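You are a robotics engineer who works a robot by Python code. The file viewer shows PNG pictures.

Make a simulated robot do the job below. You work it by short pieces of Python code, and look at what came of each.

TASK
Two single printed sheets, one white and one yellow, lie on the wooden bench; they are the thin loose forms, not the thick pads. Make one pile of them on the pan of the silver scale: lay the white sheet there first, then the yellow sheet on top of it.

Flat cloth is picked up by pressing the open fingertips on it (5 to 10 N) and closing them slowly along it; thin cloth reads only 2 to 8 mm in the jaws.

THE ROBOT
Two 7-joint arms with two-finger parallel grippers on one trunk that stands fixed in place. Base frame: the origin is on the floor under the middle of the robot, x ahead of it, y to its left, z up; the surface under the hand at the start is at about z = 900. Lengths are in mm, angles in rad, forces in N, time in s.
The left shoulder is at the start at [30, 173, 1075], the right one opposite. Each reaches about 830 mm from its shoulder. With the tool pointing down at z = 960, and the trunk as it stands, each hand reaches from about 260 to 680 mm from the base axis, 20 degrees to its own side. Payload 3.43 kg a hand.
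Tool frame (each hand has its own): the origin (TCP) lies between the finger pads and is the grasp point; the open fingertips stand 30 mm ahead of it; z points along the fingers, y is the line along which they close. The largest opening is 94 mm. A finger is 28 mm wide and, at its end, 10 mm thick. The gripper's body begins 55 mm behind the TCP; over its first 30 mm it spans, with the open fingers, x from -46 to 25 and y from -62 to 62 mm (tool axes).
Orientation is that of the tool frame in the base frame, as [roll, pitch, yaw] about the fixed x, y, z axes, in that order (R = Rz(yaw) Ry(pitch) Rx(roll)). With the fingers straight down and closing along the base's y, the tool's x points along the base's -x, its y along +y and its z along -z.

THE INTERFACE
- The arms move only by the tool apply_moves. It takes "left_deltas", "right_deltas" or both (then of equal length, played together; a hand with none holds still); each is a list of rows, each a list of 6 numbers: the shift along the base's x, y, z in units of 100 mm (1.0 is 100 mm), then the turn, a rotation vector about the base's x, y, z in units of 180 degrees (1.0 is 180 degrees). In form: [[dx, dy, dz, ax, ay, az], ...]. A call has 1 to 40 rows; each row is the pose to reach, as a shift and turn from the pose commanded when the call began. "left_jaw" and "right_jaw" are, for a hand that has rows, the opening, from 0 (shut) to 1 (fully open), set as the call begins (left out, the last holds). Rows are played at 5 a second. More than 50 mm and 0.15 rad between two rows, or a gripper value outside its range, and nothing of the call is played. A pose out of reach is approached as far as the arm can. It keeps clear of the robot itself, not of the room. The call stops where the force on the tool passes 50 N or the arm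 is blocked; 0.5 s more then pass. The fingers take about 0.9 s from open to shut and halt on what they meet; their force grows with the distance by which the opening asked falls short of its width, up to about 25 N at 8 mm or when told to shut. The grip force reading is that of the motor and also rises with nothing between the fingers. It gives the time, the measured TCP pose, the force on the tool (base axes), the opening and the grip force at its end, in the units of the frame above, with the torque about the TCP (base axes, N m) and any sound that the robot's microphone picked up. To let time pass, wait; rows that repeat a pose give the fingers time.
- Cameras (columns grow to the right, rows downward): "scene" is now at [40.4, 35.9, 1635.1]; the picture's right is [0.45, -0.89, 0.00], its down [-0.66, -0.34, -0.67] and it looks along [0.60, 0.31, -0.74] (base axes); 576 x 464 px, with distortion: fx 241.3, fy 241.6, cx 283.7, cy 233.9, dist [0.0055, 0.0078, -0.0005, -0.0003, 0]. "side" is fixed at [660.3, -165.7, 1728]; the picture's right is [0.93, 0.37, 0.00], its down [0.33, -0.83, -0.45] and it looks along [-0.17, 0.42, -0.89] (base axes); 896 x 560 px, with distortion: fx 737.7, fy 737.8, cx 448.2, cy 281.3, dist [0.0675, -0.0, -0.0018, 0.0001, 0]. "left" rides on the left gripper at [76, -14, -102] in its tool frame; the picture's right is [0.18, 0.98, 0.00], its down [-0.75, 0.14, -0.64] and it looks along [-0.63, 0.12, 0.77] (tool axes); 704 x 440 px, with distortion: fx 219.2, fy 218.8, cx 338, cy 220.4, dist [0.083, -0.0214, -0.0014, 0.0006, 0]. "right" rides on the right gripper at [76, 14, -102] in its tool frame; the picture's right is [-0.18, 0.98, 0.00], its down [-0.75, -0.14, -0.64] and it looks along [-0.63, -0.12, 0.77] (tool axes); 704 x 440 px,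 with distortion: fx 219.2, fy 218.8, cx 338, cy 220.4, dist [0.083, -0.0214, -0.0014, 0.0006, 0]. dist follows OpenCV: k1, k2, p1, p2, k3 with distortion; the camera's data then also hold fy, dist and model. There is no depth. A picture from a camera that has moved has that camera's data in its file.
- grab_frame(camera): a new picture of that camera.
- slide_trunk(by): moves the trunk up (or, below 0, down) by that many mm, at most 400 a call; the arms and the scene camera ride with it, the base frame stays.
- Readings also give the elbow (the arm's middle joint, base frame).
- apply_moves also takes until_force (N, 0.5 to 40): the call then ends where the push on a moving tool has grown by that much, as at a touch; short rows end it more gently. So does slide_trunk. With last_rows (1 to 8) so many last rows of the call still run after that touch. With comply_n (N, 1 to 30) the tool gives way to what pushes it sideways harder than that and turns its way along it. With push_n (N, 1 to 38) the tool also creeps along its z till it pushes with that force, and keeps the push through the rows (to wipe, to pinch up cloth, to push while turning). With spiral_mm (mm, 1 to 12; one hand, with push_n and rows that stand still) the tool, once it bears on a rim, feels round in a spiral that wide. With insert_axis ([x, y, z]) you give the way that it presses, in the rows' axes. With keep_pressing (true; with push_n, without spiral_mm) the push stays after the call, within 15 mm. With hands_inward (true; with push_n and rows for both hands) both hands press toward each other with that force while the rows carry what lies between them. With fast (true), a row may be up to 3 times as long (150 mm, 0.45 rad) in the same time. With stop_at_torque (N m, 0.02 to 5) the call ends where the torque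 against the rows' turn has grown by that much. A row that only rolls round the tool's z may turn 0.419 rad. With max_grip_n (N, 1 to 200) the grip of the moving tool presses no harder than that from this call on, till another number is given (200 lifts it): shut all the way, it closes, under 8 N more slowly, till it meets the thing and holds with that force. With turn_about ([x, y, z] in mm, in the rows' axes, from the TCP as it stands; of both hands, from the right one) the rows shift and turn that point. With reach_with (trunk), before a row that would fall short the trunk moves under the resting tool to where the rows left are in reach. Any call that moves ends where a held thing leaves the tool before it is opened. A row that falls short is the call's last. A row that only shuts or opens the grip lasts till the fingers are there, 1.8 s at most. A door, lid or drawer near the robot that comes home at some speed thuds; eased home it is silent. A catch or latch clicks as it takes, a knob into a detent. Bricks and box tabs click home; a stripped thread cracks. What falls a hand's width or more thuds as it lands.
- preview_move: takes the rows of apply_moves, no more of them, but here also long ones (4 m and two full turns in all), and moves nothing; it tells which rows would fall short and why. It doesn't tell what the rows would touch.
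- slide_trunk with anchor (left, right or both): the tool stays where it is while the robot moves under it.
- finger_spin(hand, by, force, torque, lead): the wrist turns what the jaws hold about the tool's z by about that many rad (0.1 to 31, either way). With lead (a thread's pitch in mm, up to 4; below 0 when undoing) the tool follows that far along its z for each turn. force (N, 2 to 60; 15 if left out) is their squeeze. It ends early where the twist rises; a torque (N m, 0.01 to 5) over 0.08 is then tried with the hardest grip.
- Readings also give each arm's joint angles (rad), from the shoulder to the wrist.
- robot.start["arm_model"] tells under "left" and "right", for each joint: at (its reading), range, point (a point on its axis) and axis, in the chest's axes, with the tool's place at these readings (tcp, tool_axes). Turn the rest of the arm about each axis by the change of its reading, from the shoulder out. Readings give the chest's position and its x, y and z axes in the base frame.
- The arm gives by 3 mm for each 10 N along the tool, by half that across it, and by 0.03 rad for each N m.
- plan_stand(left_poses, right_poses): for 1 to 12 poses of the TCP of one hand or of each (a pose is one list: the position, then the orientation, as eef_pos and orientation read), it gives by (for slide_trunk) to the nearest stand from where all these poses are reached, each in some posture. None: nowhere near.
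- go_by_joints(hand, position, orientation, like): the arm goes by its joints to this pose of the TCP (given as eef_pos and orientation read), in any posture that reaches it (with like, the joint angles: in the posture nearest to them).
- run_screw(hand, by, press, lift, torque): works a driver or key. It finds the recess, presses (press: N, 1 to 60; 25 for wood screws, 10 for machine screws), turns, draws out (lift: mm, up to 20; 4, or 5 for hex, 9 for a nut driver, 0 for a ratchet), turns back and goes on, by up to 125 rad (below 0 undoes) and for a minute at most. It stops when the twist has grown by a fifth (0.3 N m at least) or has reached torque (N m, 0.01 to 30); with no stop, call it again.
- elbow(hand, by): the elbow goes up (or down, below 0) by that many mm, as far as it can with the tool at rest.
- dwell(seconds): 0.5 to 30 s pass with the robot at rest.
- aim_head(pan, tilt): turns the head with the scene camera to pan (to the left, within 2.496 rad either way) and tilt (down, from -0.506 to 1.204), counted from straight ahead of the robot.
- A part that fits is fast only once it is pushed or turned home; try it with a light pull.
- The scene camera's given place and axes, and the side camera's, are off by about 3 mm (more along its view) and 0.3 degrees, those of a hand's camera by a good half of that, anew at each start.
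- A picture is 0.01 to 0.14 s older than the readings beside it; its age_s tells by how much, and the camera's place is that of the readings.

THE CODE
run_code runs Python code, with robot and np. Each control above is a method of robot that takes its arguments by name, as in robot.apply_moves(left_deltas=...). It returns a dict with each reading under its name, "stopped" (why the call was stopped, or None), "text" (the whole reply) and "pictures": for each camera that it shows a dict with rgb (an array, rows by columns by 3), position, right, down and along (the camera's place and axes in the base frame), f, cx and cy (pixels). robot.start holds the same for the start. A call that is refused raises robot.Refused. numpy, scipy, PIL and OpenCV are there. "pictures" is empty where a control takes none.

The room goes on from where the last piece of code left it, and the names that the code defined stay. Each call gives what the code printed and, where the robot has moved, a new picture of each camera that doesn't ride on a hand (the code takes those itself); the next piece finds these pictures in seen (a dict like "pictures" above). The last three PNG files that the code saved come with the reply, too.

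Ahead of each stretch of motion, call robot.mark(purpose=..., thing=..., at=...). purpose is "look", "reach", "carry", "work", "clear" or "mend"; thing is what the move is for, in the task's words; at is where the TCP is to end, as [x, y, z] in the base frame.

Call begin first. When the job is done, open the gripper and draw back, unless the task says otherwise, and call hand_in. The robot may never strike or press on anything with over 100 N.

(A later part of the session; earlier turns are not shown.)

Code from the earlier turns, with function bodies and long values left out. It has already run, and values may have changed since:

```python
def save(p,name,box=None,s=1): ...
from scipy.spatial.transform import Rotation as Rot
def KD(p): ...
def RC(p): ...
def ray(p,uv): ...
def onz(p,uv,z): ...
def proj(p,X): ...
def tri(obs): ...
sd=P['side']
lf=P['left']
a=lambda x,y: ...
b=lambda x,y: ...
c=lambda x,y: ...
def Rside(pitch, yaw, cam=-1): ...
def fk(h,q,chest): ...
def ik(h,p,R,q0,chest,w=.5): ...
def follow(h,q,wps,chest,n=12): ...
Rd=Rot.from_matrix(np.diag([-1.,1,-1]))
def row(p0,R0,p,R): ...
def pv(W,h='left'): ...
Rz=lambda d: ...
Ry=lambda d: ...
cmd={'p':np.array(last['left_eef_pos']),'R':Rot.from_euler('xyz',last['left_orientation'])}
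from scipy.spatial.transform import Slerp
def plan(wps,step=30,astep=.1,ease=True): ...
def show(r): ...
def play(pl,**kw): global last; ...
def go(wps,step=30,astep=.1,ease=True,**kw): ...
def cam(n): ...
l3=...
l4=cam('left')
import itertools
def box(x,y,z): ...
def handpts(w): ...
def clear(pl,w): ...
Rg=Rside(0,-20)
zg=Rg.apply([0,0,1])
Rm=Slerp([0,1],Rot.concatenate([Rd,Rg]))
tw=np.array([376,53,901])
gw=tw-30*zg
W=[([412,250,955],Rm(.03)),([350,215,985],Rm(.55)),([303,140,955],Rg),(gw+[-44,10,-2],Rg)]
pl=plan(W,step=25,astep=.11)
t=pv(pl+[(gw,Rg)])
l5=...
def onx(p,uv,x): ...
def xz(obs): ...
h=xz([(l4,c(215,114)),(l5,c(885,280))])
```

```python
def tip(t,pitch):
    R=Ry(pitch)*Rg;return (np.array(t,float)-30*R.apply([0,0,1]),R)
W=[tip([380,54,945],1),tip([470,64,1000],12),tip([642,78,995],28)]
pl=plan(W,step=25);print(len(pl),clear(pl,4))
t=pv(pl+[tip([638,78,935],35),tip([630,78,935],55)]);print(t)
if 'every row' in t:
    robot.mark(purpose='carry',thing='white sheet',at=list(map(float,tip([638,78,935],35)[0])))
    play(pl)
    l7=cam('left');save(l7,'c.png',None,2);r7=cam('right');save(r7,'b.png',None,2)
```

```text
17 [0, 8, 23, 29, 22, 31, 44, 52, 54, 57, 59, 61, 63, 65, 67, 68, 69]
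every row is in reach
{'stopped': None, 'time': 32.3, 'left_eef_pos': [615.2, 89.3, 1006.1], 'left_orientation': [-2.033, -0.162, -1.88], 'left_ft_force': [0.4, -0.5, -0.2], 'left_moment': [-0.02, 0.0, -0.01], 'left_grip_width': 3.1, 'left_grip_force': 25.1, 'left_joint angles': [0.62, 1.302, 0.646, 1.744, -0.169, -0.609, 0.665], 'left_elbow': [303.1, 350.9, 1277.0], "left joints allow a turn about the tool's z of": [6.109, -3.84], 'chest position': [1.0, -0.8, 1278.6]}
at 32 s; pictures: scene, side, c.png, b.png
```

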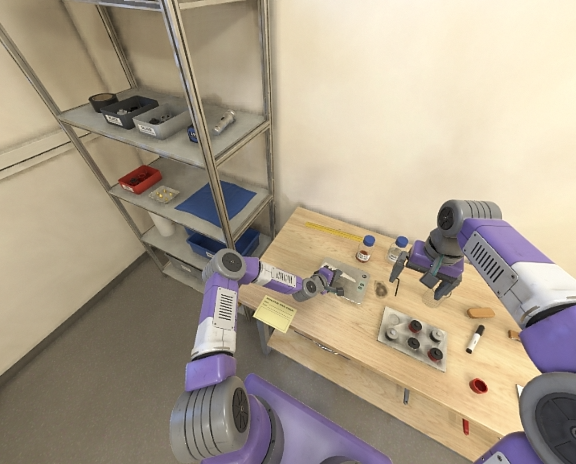

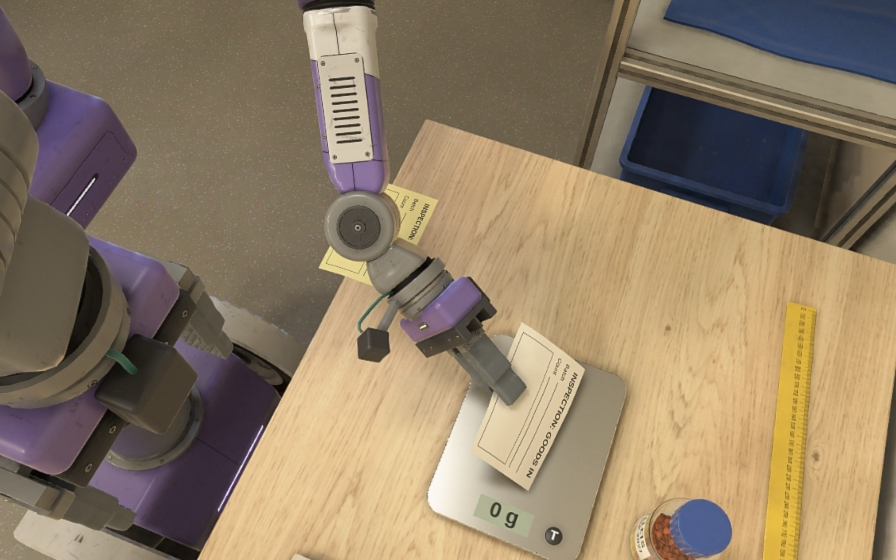

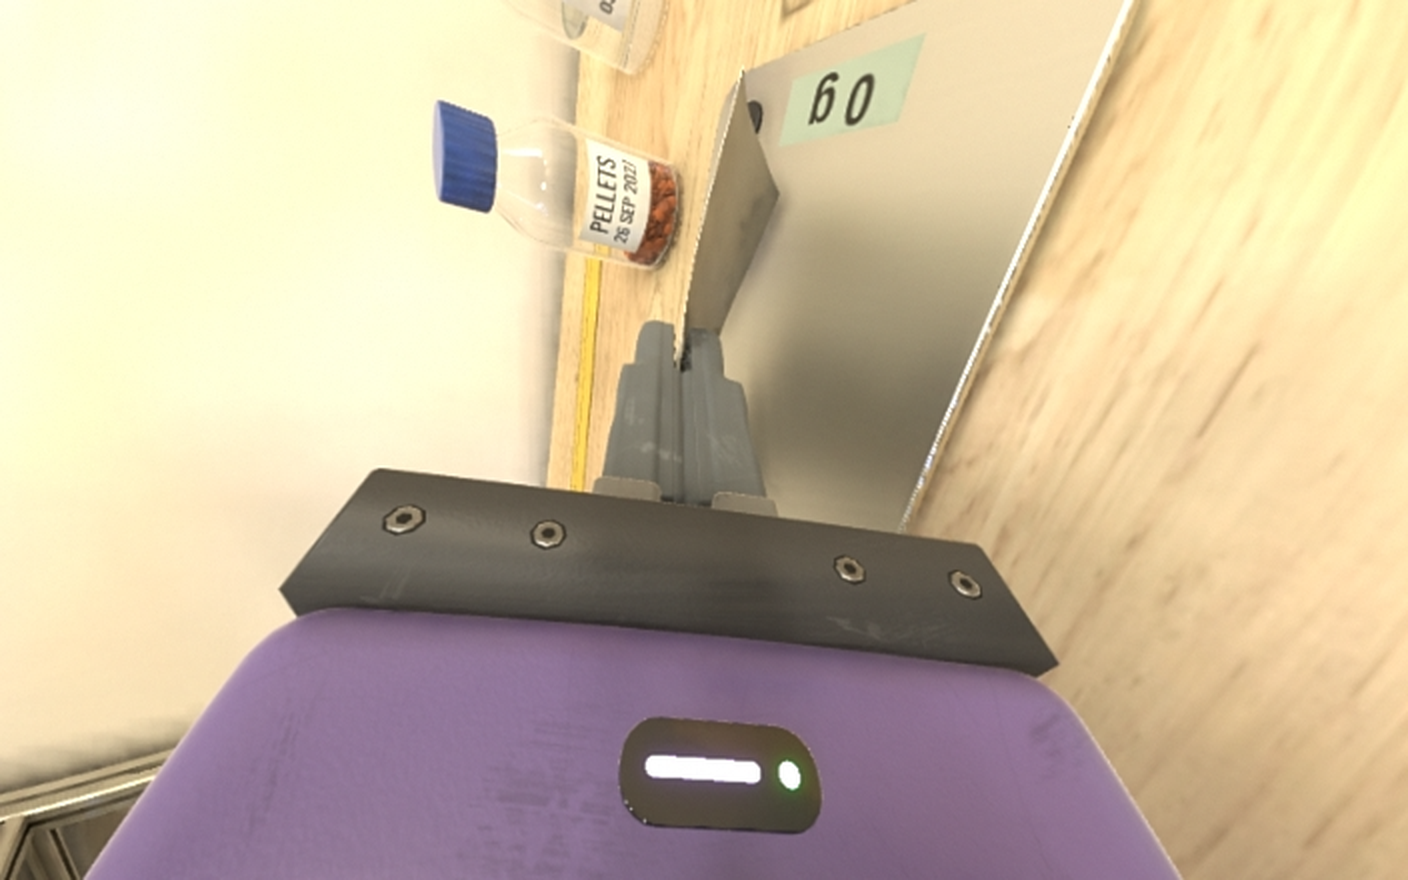

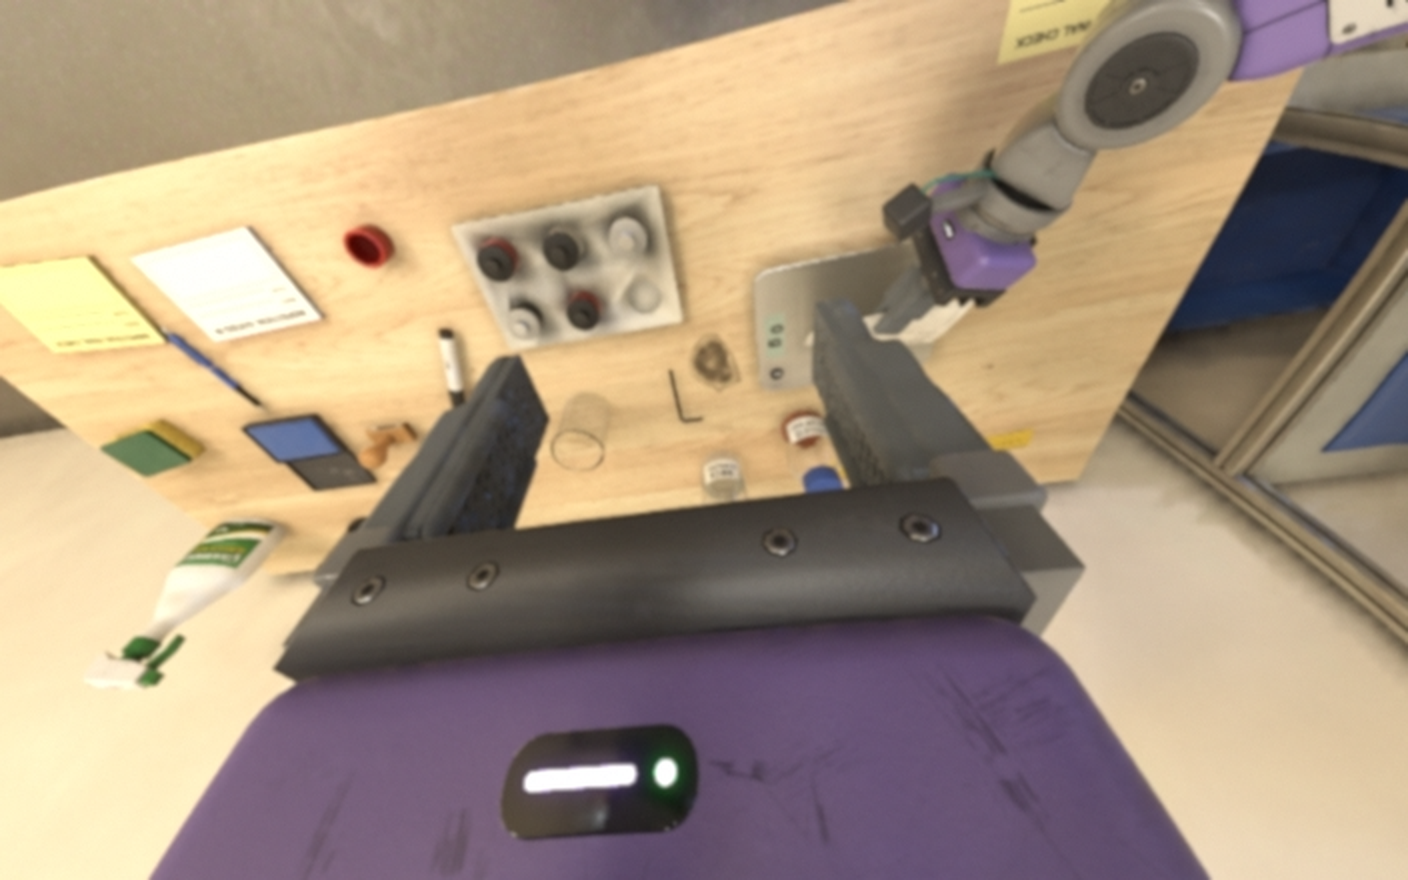

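```python
s7=seen['side'];save(s7,'a.png',(400,280,660,560),4)
print('fr',tri([(s7,(527,490)),(l7,c(779,194))]))
print('nr',tri([(s7,(471,452)),(l7,c(743,70))]))
print('fl',onz(s7,(585,369),940),'nl',onz(s7,(521,322),1000))
print('scale near',xz([(l7,c(1000,300)),(l5,c(635,300))]),[onz(l7,u,918.5) for u in (c(1128,5),c(1000,295),c(903,528),c(900,3),c(760,67))])
print('display',[onz(l7,u,918.5) for u in (c(926,33),c(897,123),c(779,146))])
```

```text
fr (array([679.85,   8.96, 930.58]), [0.0, 0.0])
nr (array([ 615.43,    6.31, 1005.58]), [0.0, 0.0])
fl [696.81 157.08 940.  ] nl [ 614.83  158.05 1000.  ]
scale near [586.54 918.23] [array([586.29, -27.52, 918.5 ]), array([586.98,  38.73, 918.5 ]), array([586.78, 119.84, 918.5 ]), array([655.35, -48.71, 918.5 ]), array([727.21, -47.72, 918.5 ])]
display [array([641.12, -36.95, 918.5 ]), array([641.54, -12.86, 918.5 ]), array([701.12, -13.82, 918.5 ])]
at 32 s; pictures: a.png
```

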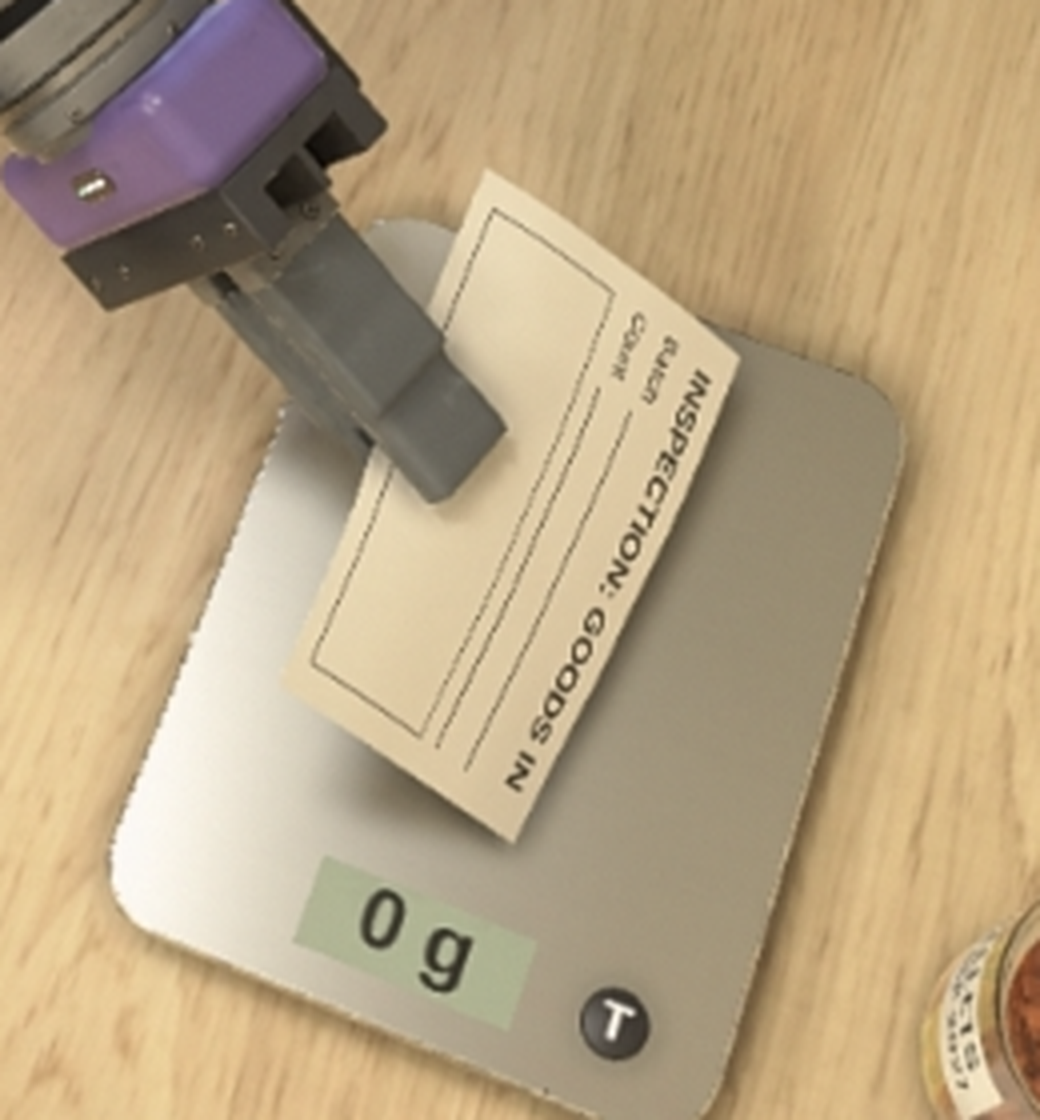

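```python
go([tip([670,76,983],26),tip([662,75,960],30),tip([648,75,942],35)],step=10)
l8=cam('left');save(l8,'c.png',None,2);s8=cam('side');save(s8,'a.png',(400,280,660,560),4)
```

```text
{'stopped': None, 'time': 34.7, 'left_eef_pos': [624.2, 85.1, 956.0], 'left_orientation': [-2.15, -0.2, -1.86], 'left_ft_force': [-0.4, 1.0, 0.6], 'left_moment': [-0.01, 0.0, -0.03], 'left_grip_width': 3.1, 'left_grip_force': 25.1, 'left_joint angles': [0.56, 1.377, 0.581, 1.593, -0.094, -0.49, 0.672], 'left_elbow': [313.1, 331.2, 1255.0], "left joints allow a turn about the tool's z of": [6.109, -3.84], 'chest position': [1.0, -0.7, 1278.6]}
at 35 s; pictures: scene, side, c.png, a.png
```

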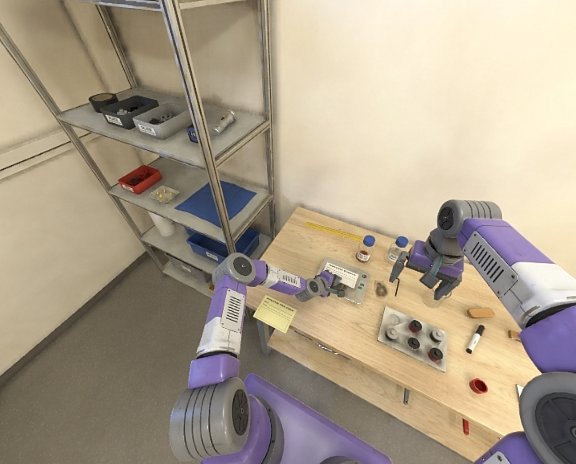

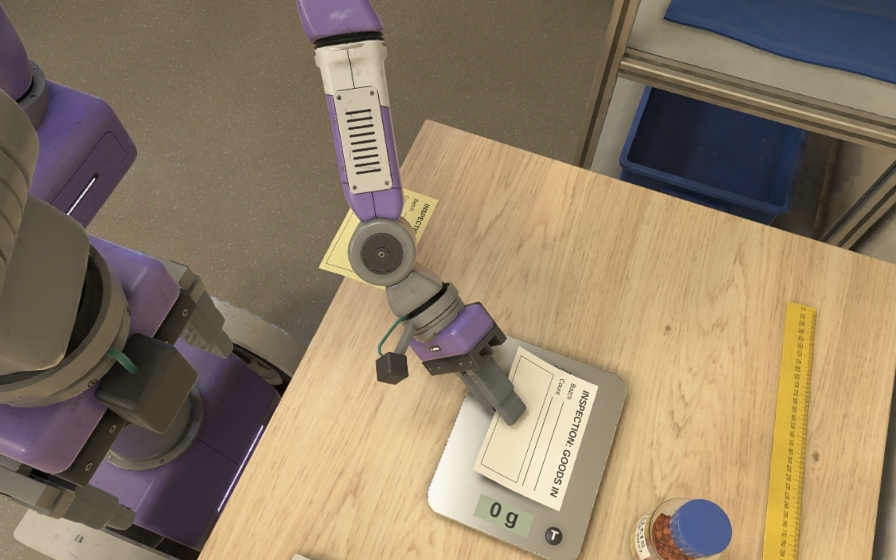

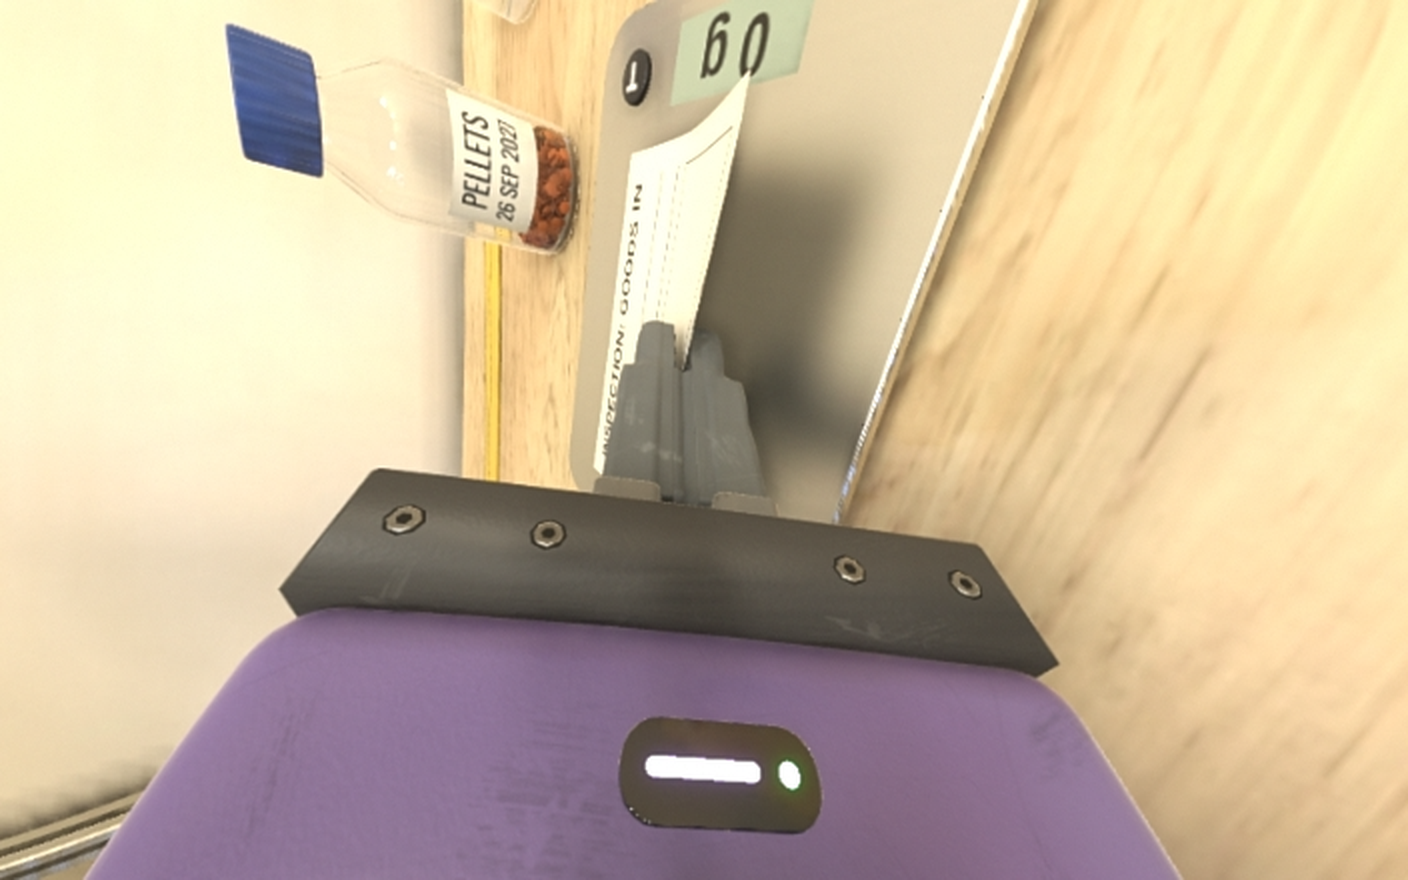

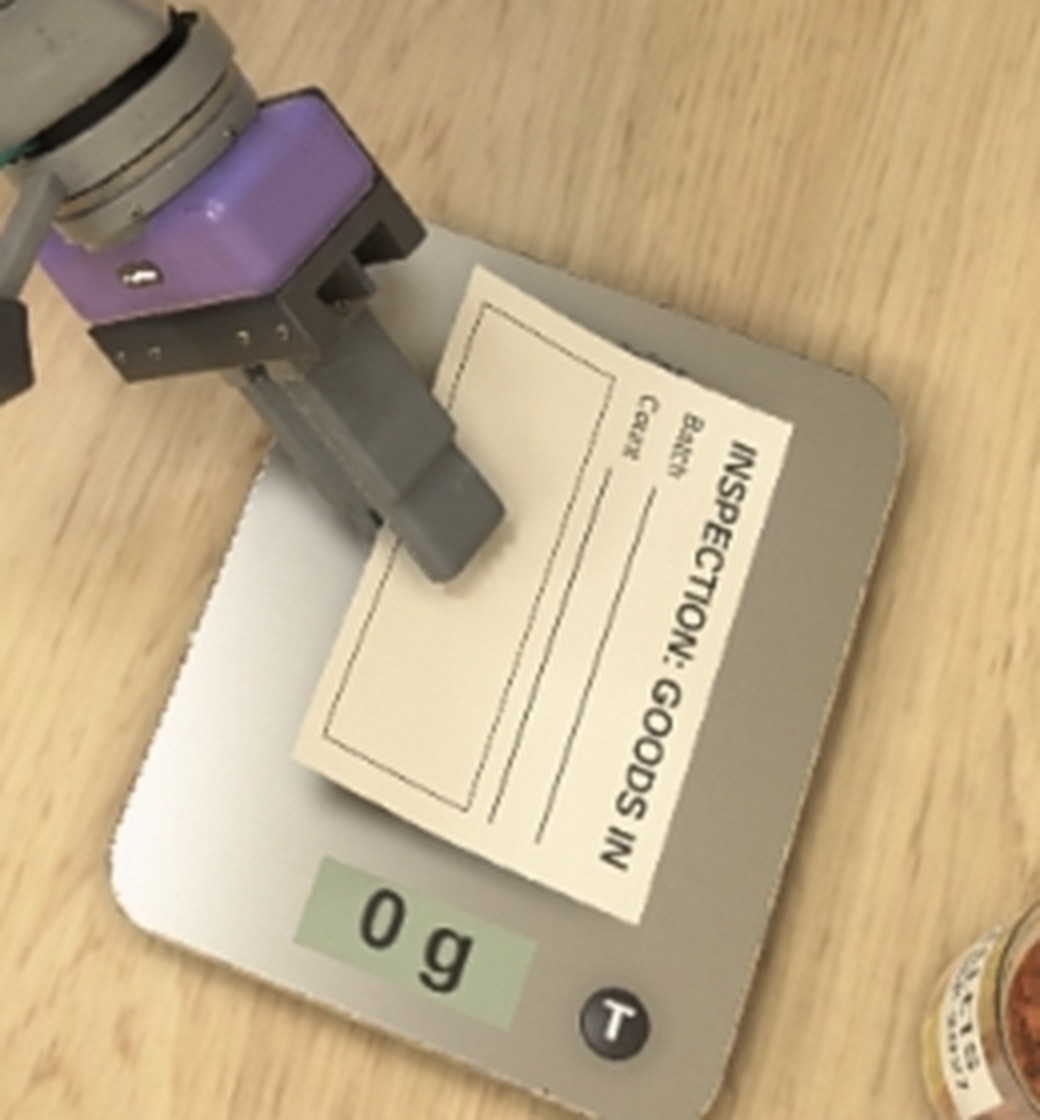

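```python
robot.mark(purpose='clear',thing='white sheet',at=list(map(float,tip([604,76,945],48)[0])))
pl=[(cmd['p'].copy(),cmd['R'])]*3+plan([tip([644,75,941],45),tip([628,75,939.5],50),tip([604,76,945],48)],step=12,astep=.1)
print(pv(pl))
play(pl,left_jaw=.18)
l9=cam('left');save(l9,'c.png',None,2);s9=cam('side');save(s9,'a.png',(400,280,660,560),4)
```

```text
every row is in reach
{'stopped': None, 'time': 37.6, 'left_eef_pos': [582.3, 87.5, 964.8], 'left_orientation': [-2.375, -0.254, -1.807], 'left_ft_force': [0.3, 0.3, 0.0], 'left_moment': [-0.02, -0.05, 0.02], 'left_grip_width': 17.1, 'left_grip_force': 0.0, 'left_joint angles': [0.435, 1.19, 0.431, 1.726, 0.215, -0.377, 0.691], 'left_elbow': [322.1, 317.2, 1324.2], "left joints allow a turn about the tool's z of": [6.283, -3.84], 'chest position': [0.9, -0.5, 1278.6]}
at 38 s; pictures: scene, side, c.png, a.png
```

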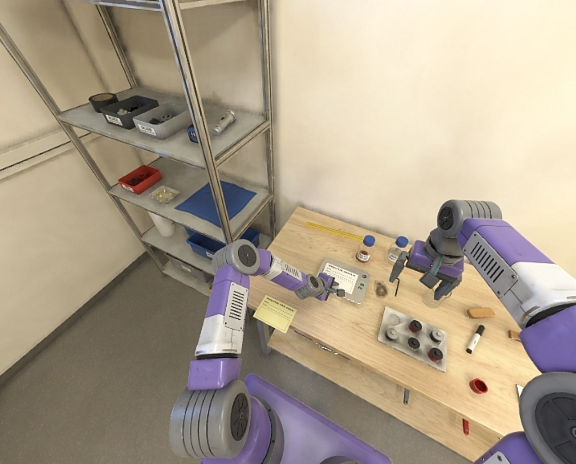

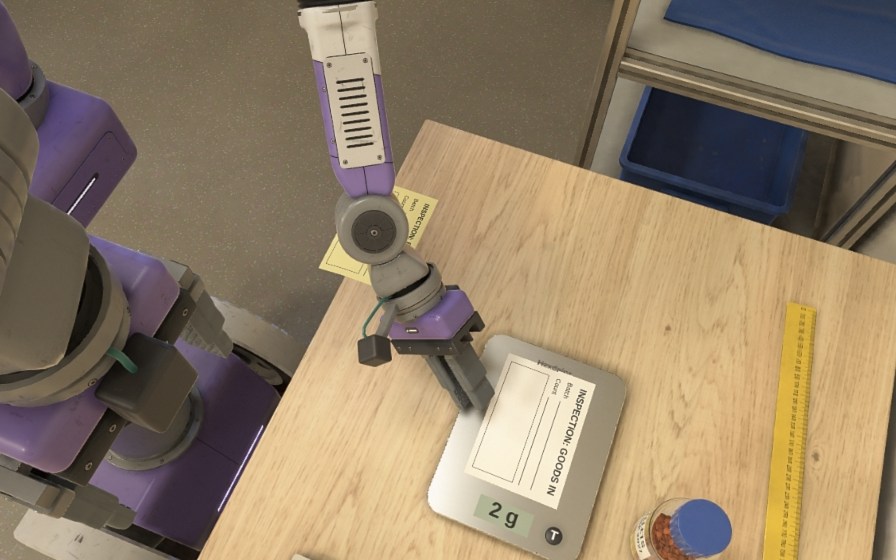

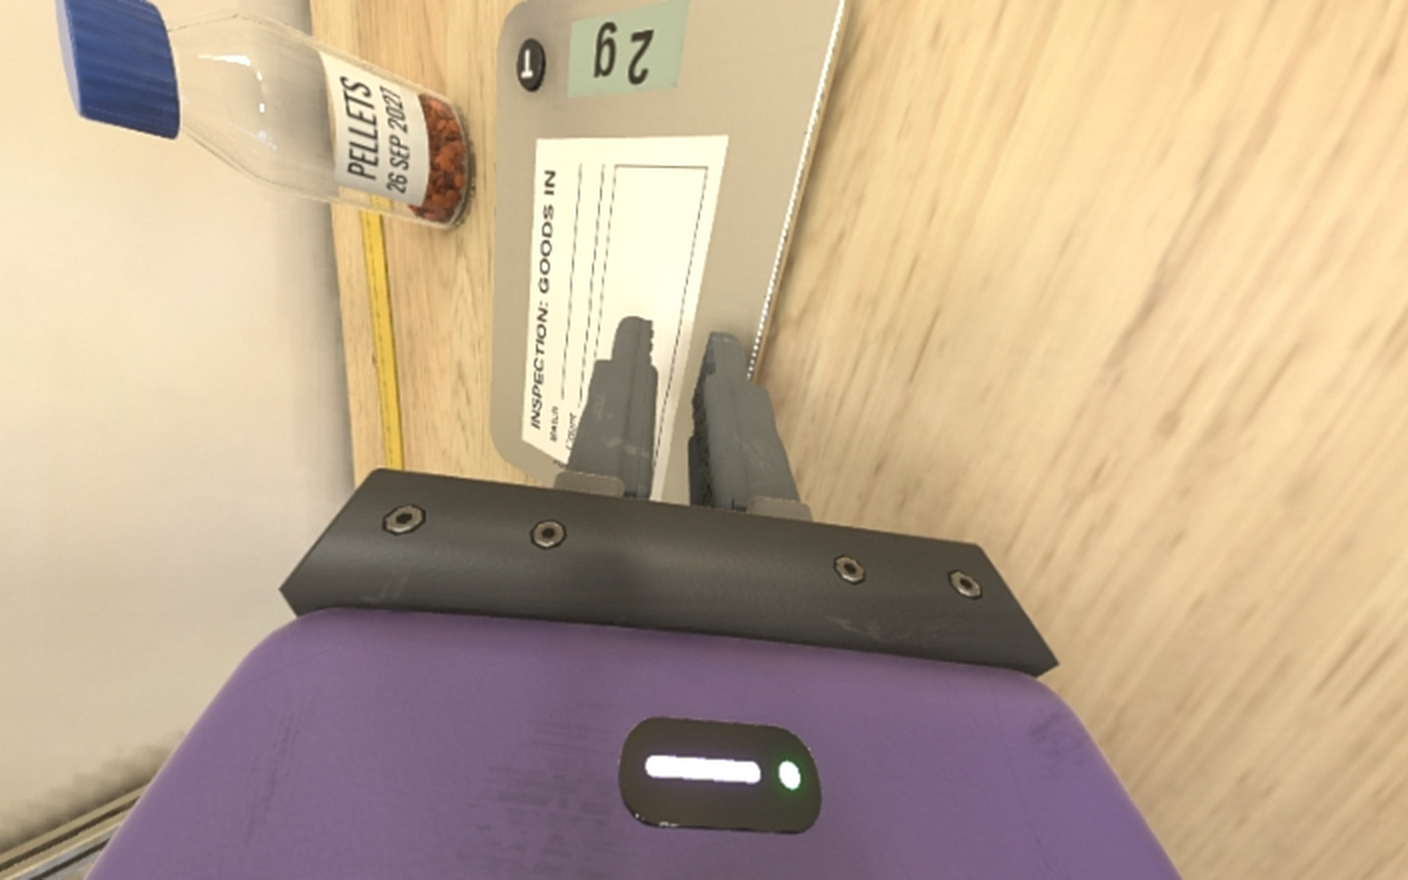

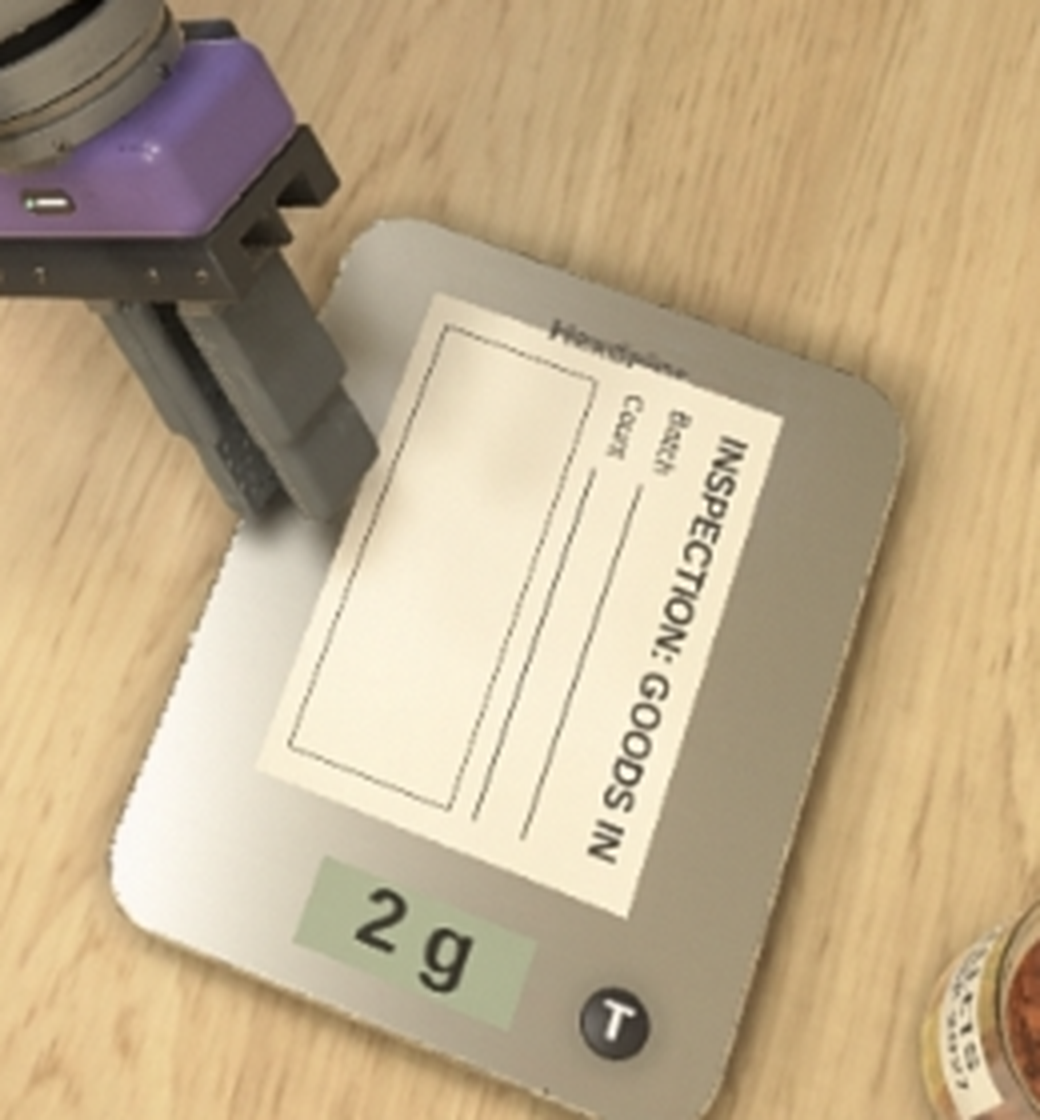

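```python
ty=np.array([376,252.4,901]);gy=ty-30*zg
W=[([500,135,1000],Ry(35)*Rg),([350,235,985],Ry(12)*Rg),([301,268,940],Ry(2)*Rg),(gy+[-44,10,-2],Rg)]
pl=plan(W,step=28,astep=.1);print(len(pl),clear(pl,38))
t=pv(pl+[(gy,Rg),tip([380,252,945],1),tip([470,200,1000],12),tip([642,78,1000],26),tip([648,75,942],35),tip([628,75,940],50)]);print(t)
if 'every row' in t and min(clear(pl,38))>8:
    robot.mark(purpose='reach',thing='yellow sheet',at=list(map(float,gy)))
    play(pl,left_jaw=.4)
    l10=cam('left');save(l10,'c.png',None,2)
```

```text
18 [27, 35, 43, 51, 56, 57, 57, 56, 51, 46, 47, 47, 42, 29, 20, 15, 13, 11]
every row is in reach
{'stopped': None, 'time': 41.6, 'left_eef_pos': [301.6, 273.9, 896.5], 'left_orientation': [-1.571, 0.003, -1.92], 'left_ft_force': [-0.6, -0.5, 0.0], 'left_moment': [0.03, 0.01, -0.01], 'left_grip_width': 37.2, 'left_grip_force': 0.0, 'left_joint angles': [1.548, 1.499, 0.222, 1.862, -1.798, -1.183, 1.082], 'left_elbow': [42.8, 475.7, 1158.7], "left joints allow a turn about the tool's z of": [4.712, -1.92], 'chest position': [0.1, -0.2, 1279.9]}
at 42 s; pictures: scene, side, c.png
```

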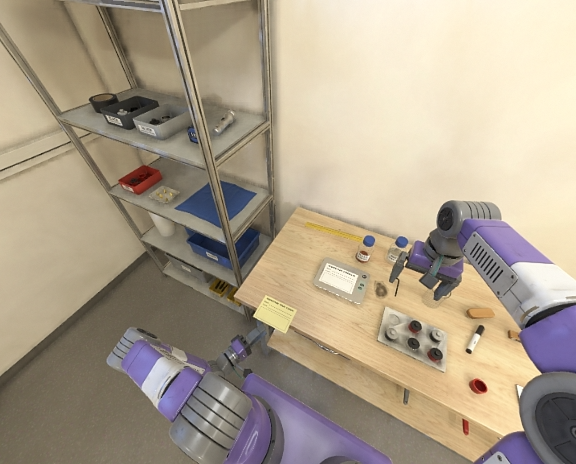

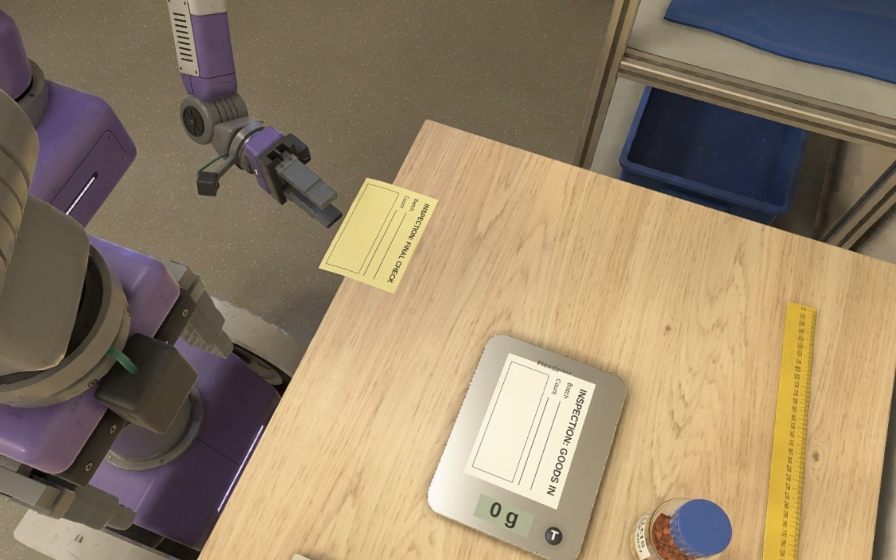

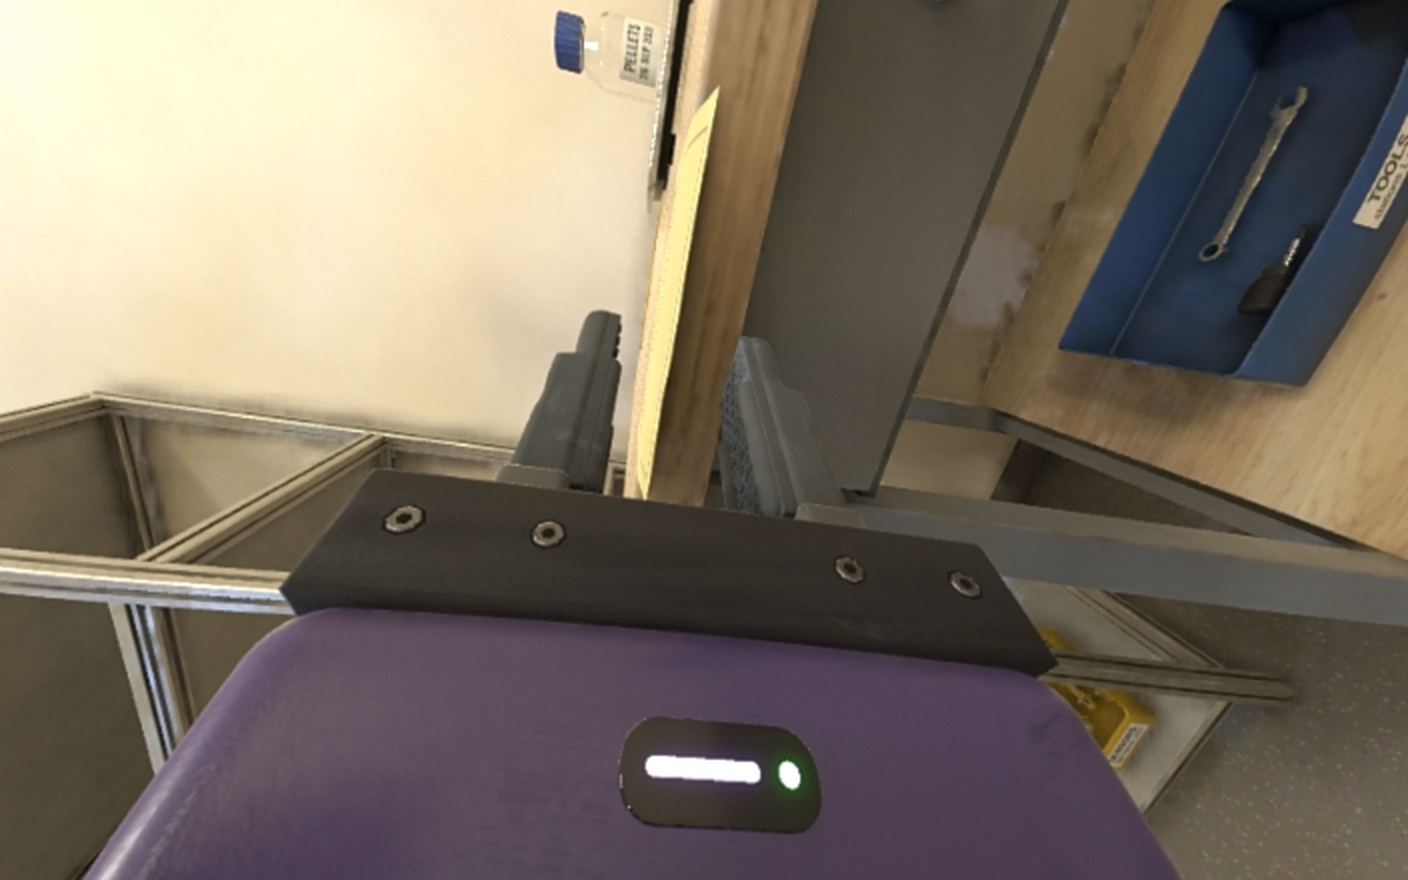

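```python
go([(gy+[0,-1,1],Rg)],step=12)
r=play([(cmd['p'].copy(),Rg)],left_jaw=0)
l11=cam('left');save(l11,'b.png',None,2)
W=[tip([380,251,945],1),tip([470,195,1005],10),tip([655,78,1000],24)]
pl=plan(W,step=25);print(len(pl),clear(pl,4))
t=pv(pl+[tip([648,75,942],35),tip([628,75,940],50)]);print(t)
if 'every row' in t and 1.5<r['left_grip_width']<6:
    robot.mark(purpose='carry',thing='yellow sheet',at=list(map(float,tip([648,75,943],35)[0])))
    play(pl)
    l12=cam('left');save(l12,'c.png',None,2);s12=cam('side');save(s12,'a.png',(400,280,660,560),4)
```

```text
{'stopped': None, 'time': 42.9, 'left_eef_pos': [345.9, 261.8, 900.1], 'left_orientation': [-1.573, 0.003, -1.919], 'left_ft_force': [0.7, 0.4, 0.9], 'left_moment': [-0.02, 0.0, 0.0], 'left_grip_width': 37.2, 'left_grip_force': 0.1, 'left_joint angles': [1.487, 1.524, 0.307, 1.852, -1.716, -1.108, 1.065], 'left_elbow': [68.0, 469.1, 1151.6], "left joints allow a turn about the tool's z of": [4.712, -1.92], 'chest position': [0.7, 1.0, 1279.4]}
{'stopped': None, 'time': 43.9, 'left_eef_pos': [345.8, 261.8, 900.0], 'left_orientation': [-1.573, 0.003, -1.919], 'left_ft_force': [-0.8, 0.0, 0.0], 'left_mean force': [-0.07, -0.33, 0.01], 'left_moment': [0.0, -0.01, -0.01], 'left_grip_width': 3.9, 'left_grip_force': 24.9, 'left_joint angles': [1.487, 1.524, 0.307, 1.852, -1.716, -1.108, 1.063], 'left_elbow': [68.0, 469.1, 1151.6], "left joints allow a turn about the tool's z of": [4.712, -1.92], 'chest position': [0.5, 1.0, 1279.4]}
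20 [0, 8, 22, 30, 24, 27, 39, 50, 54, 56, 57, 59, 61, 62, 63, 65, 66, 67, 68, 68]
every row is in reach
{'stopped': None, 'time': 48.3, 'left_eef_pos': [626.9, 85.8, 1008.6], 'left_orientation': [-1.966, -0.137, -1.894], 'left_ft_force': [0.5, 0.5, 0.7], 'left_moment': [0.02, -0.02, -0.02], 'left_grip_width': 3.9, 'left_grip_force': 25.1, 'left_joint angles': [0.63, 1.347, 0.665, 1.696, -0.262, -0.628, 0.674], 'left_elbow': [303.2, 346.8, 1259.0], "left joints allow a turn about the tool's z of": [5.934, -3.84], 'chest position': [0.7, 0.9, 1279.4]}
at 48 s; pictures: scene, side, b.png, c.png, a.png
```

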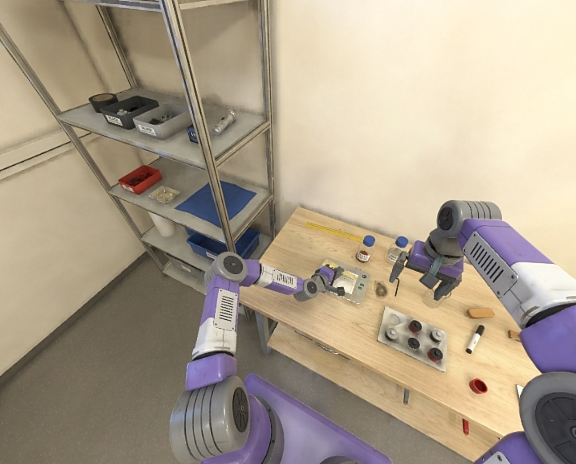

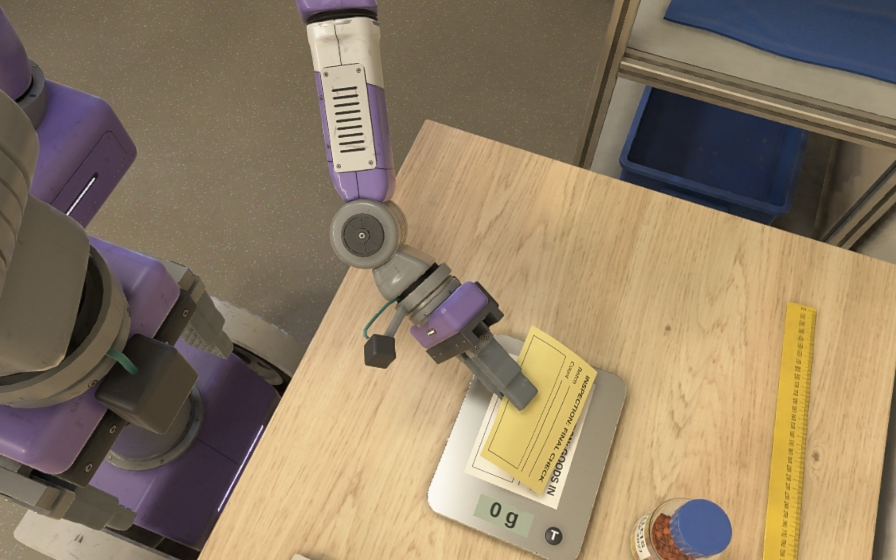

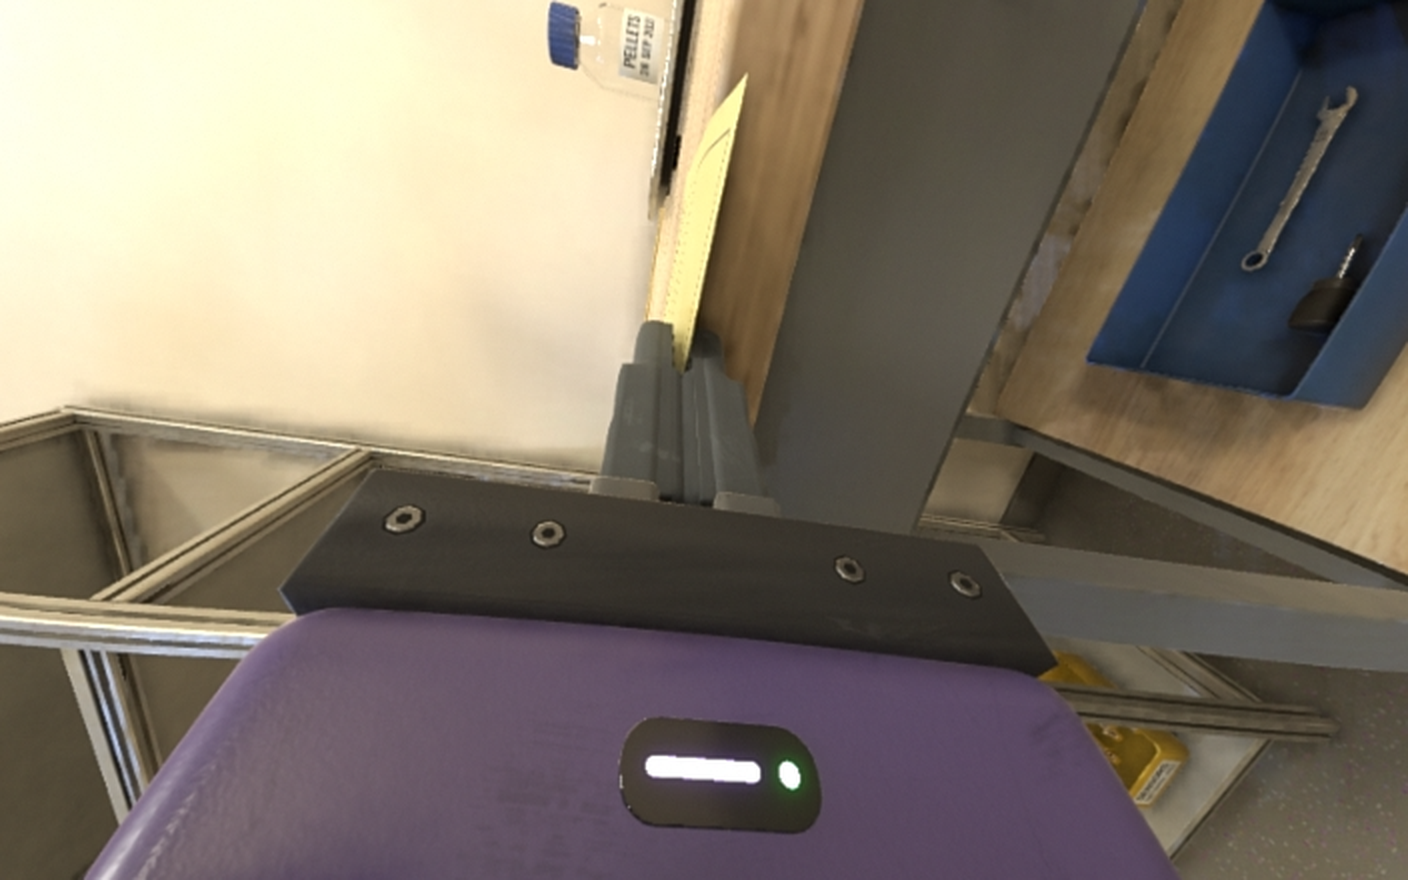

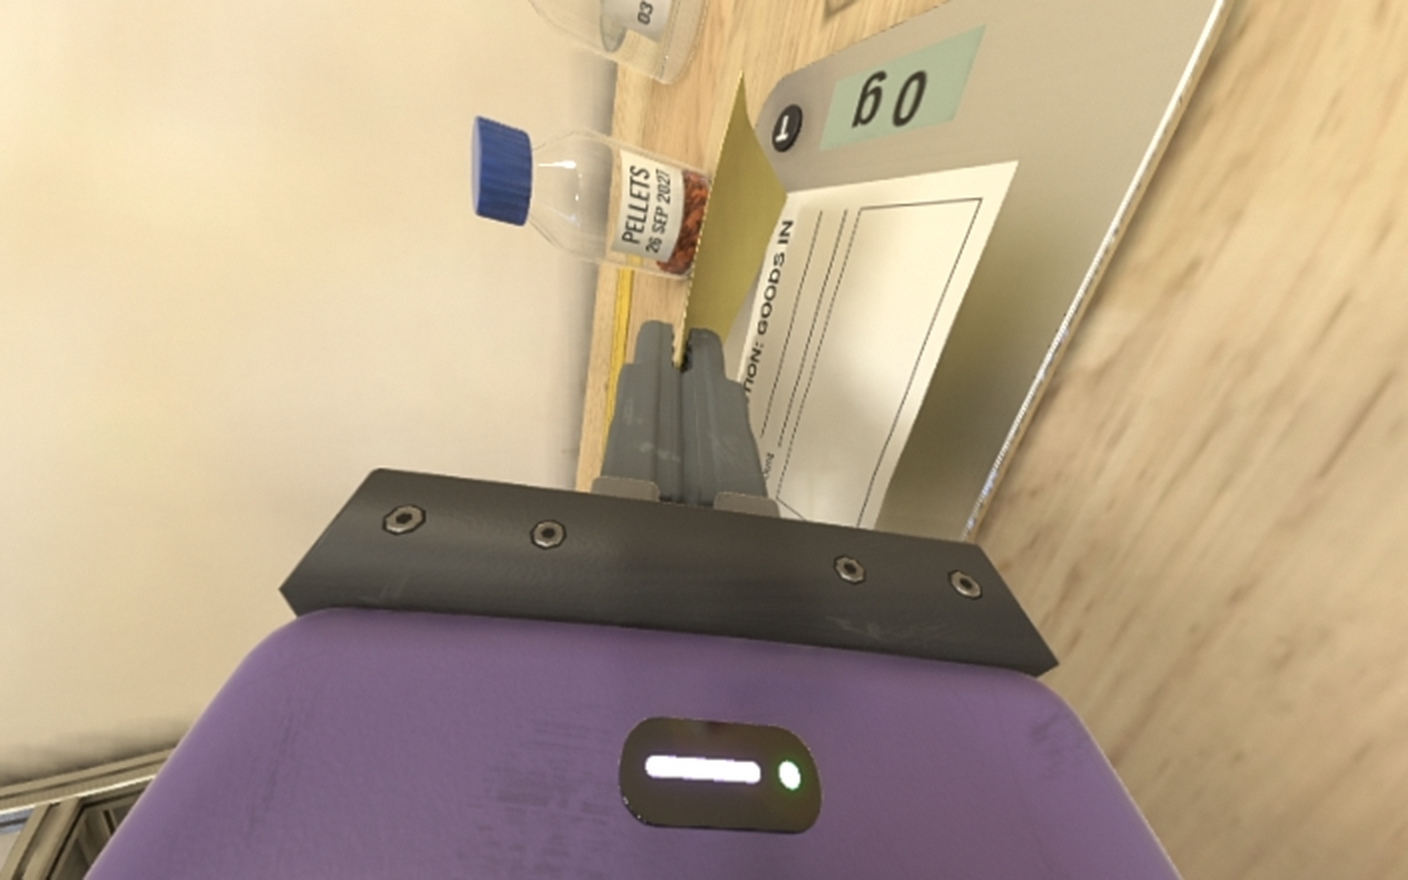

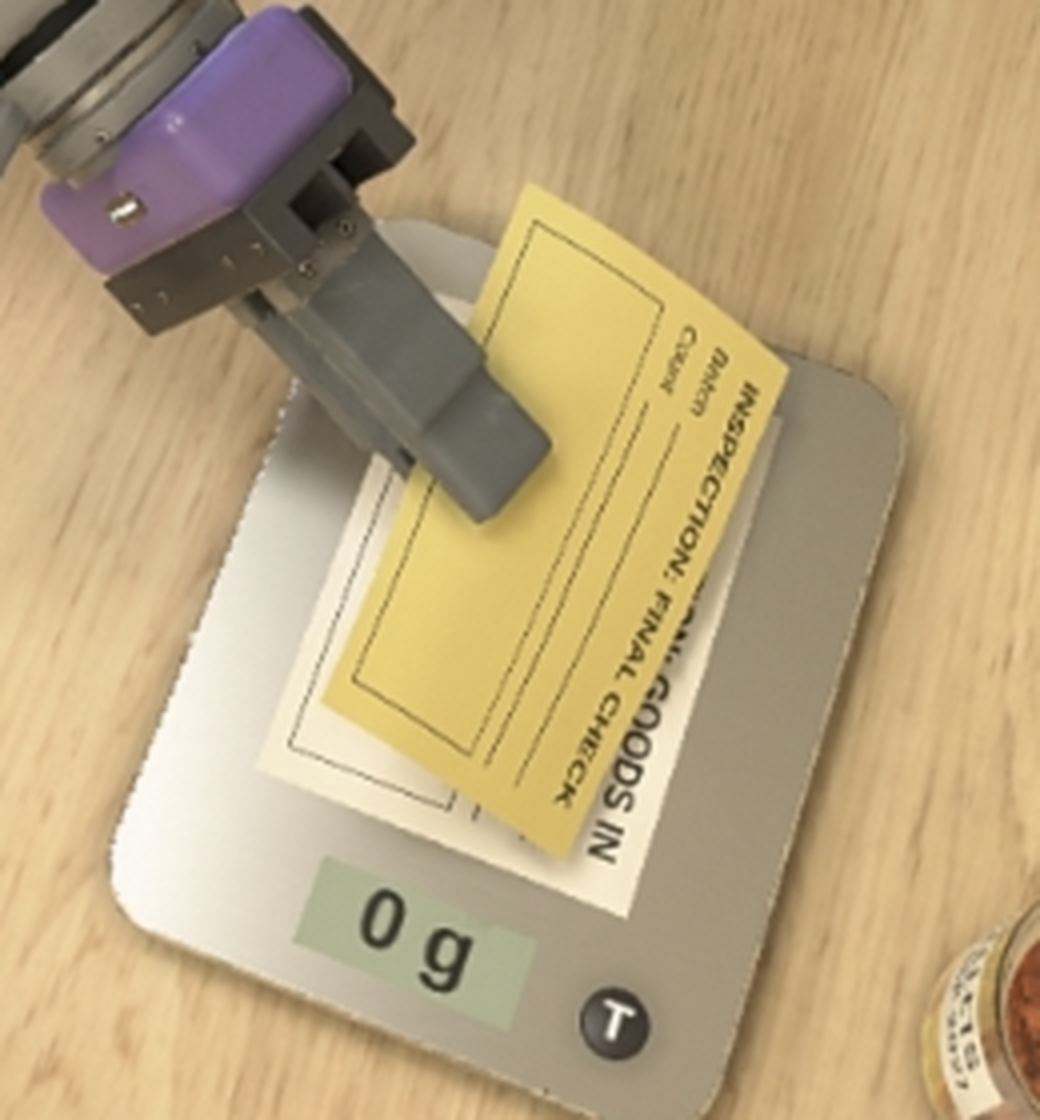

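```python
go([tip([673,75,982],24),tip([662,75,961],29),tip([648,74.5,944.5],35)],step=10)
l13=cam('left');save(l13,'c.png',None,2);s13=cam('side');save(s13,'a.png',(400,280,660,560),4)
```

```text
{'stopped': None, 'time': 50.6, 'left_eef_pos': [622.5, 84.0, 958.5], 'left_orientation': [-2.152, -0.198, -1.86], 'left_ft_force': [-1.0, 0.2, 0.5], 'left_moment': [-0.01, -0.04, -0.02], 'left_grip_width': 3.9, 'left_grip_force': 25.5, 'left_joint angles': [0.552, 1.368, 0.572, 1.599, -0.091, -0.492, 0.681], 'left_elbow': [315.0, 327.1, 1259.9], "left joints allow a turn about the tool's z of": [6.109, -3.84], 'chest position': [0.5, 0.9, 1279.5]}
at 51 s; pictures: scene, side, c.png, a.png
```

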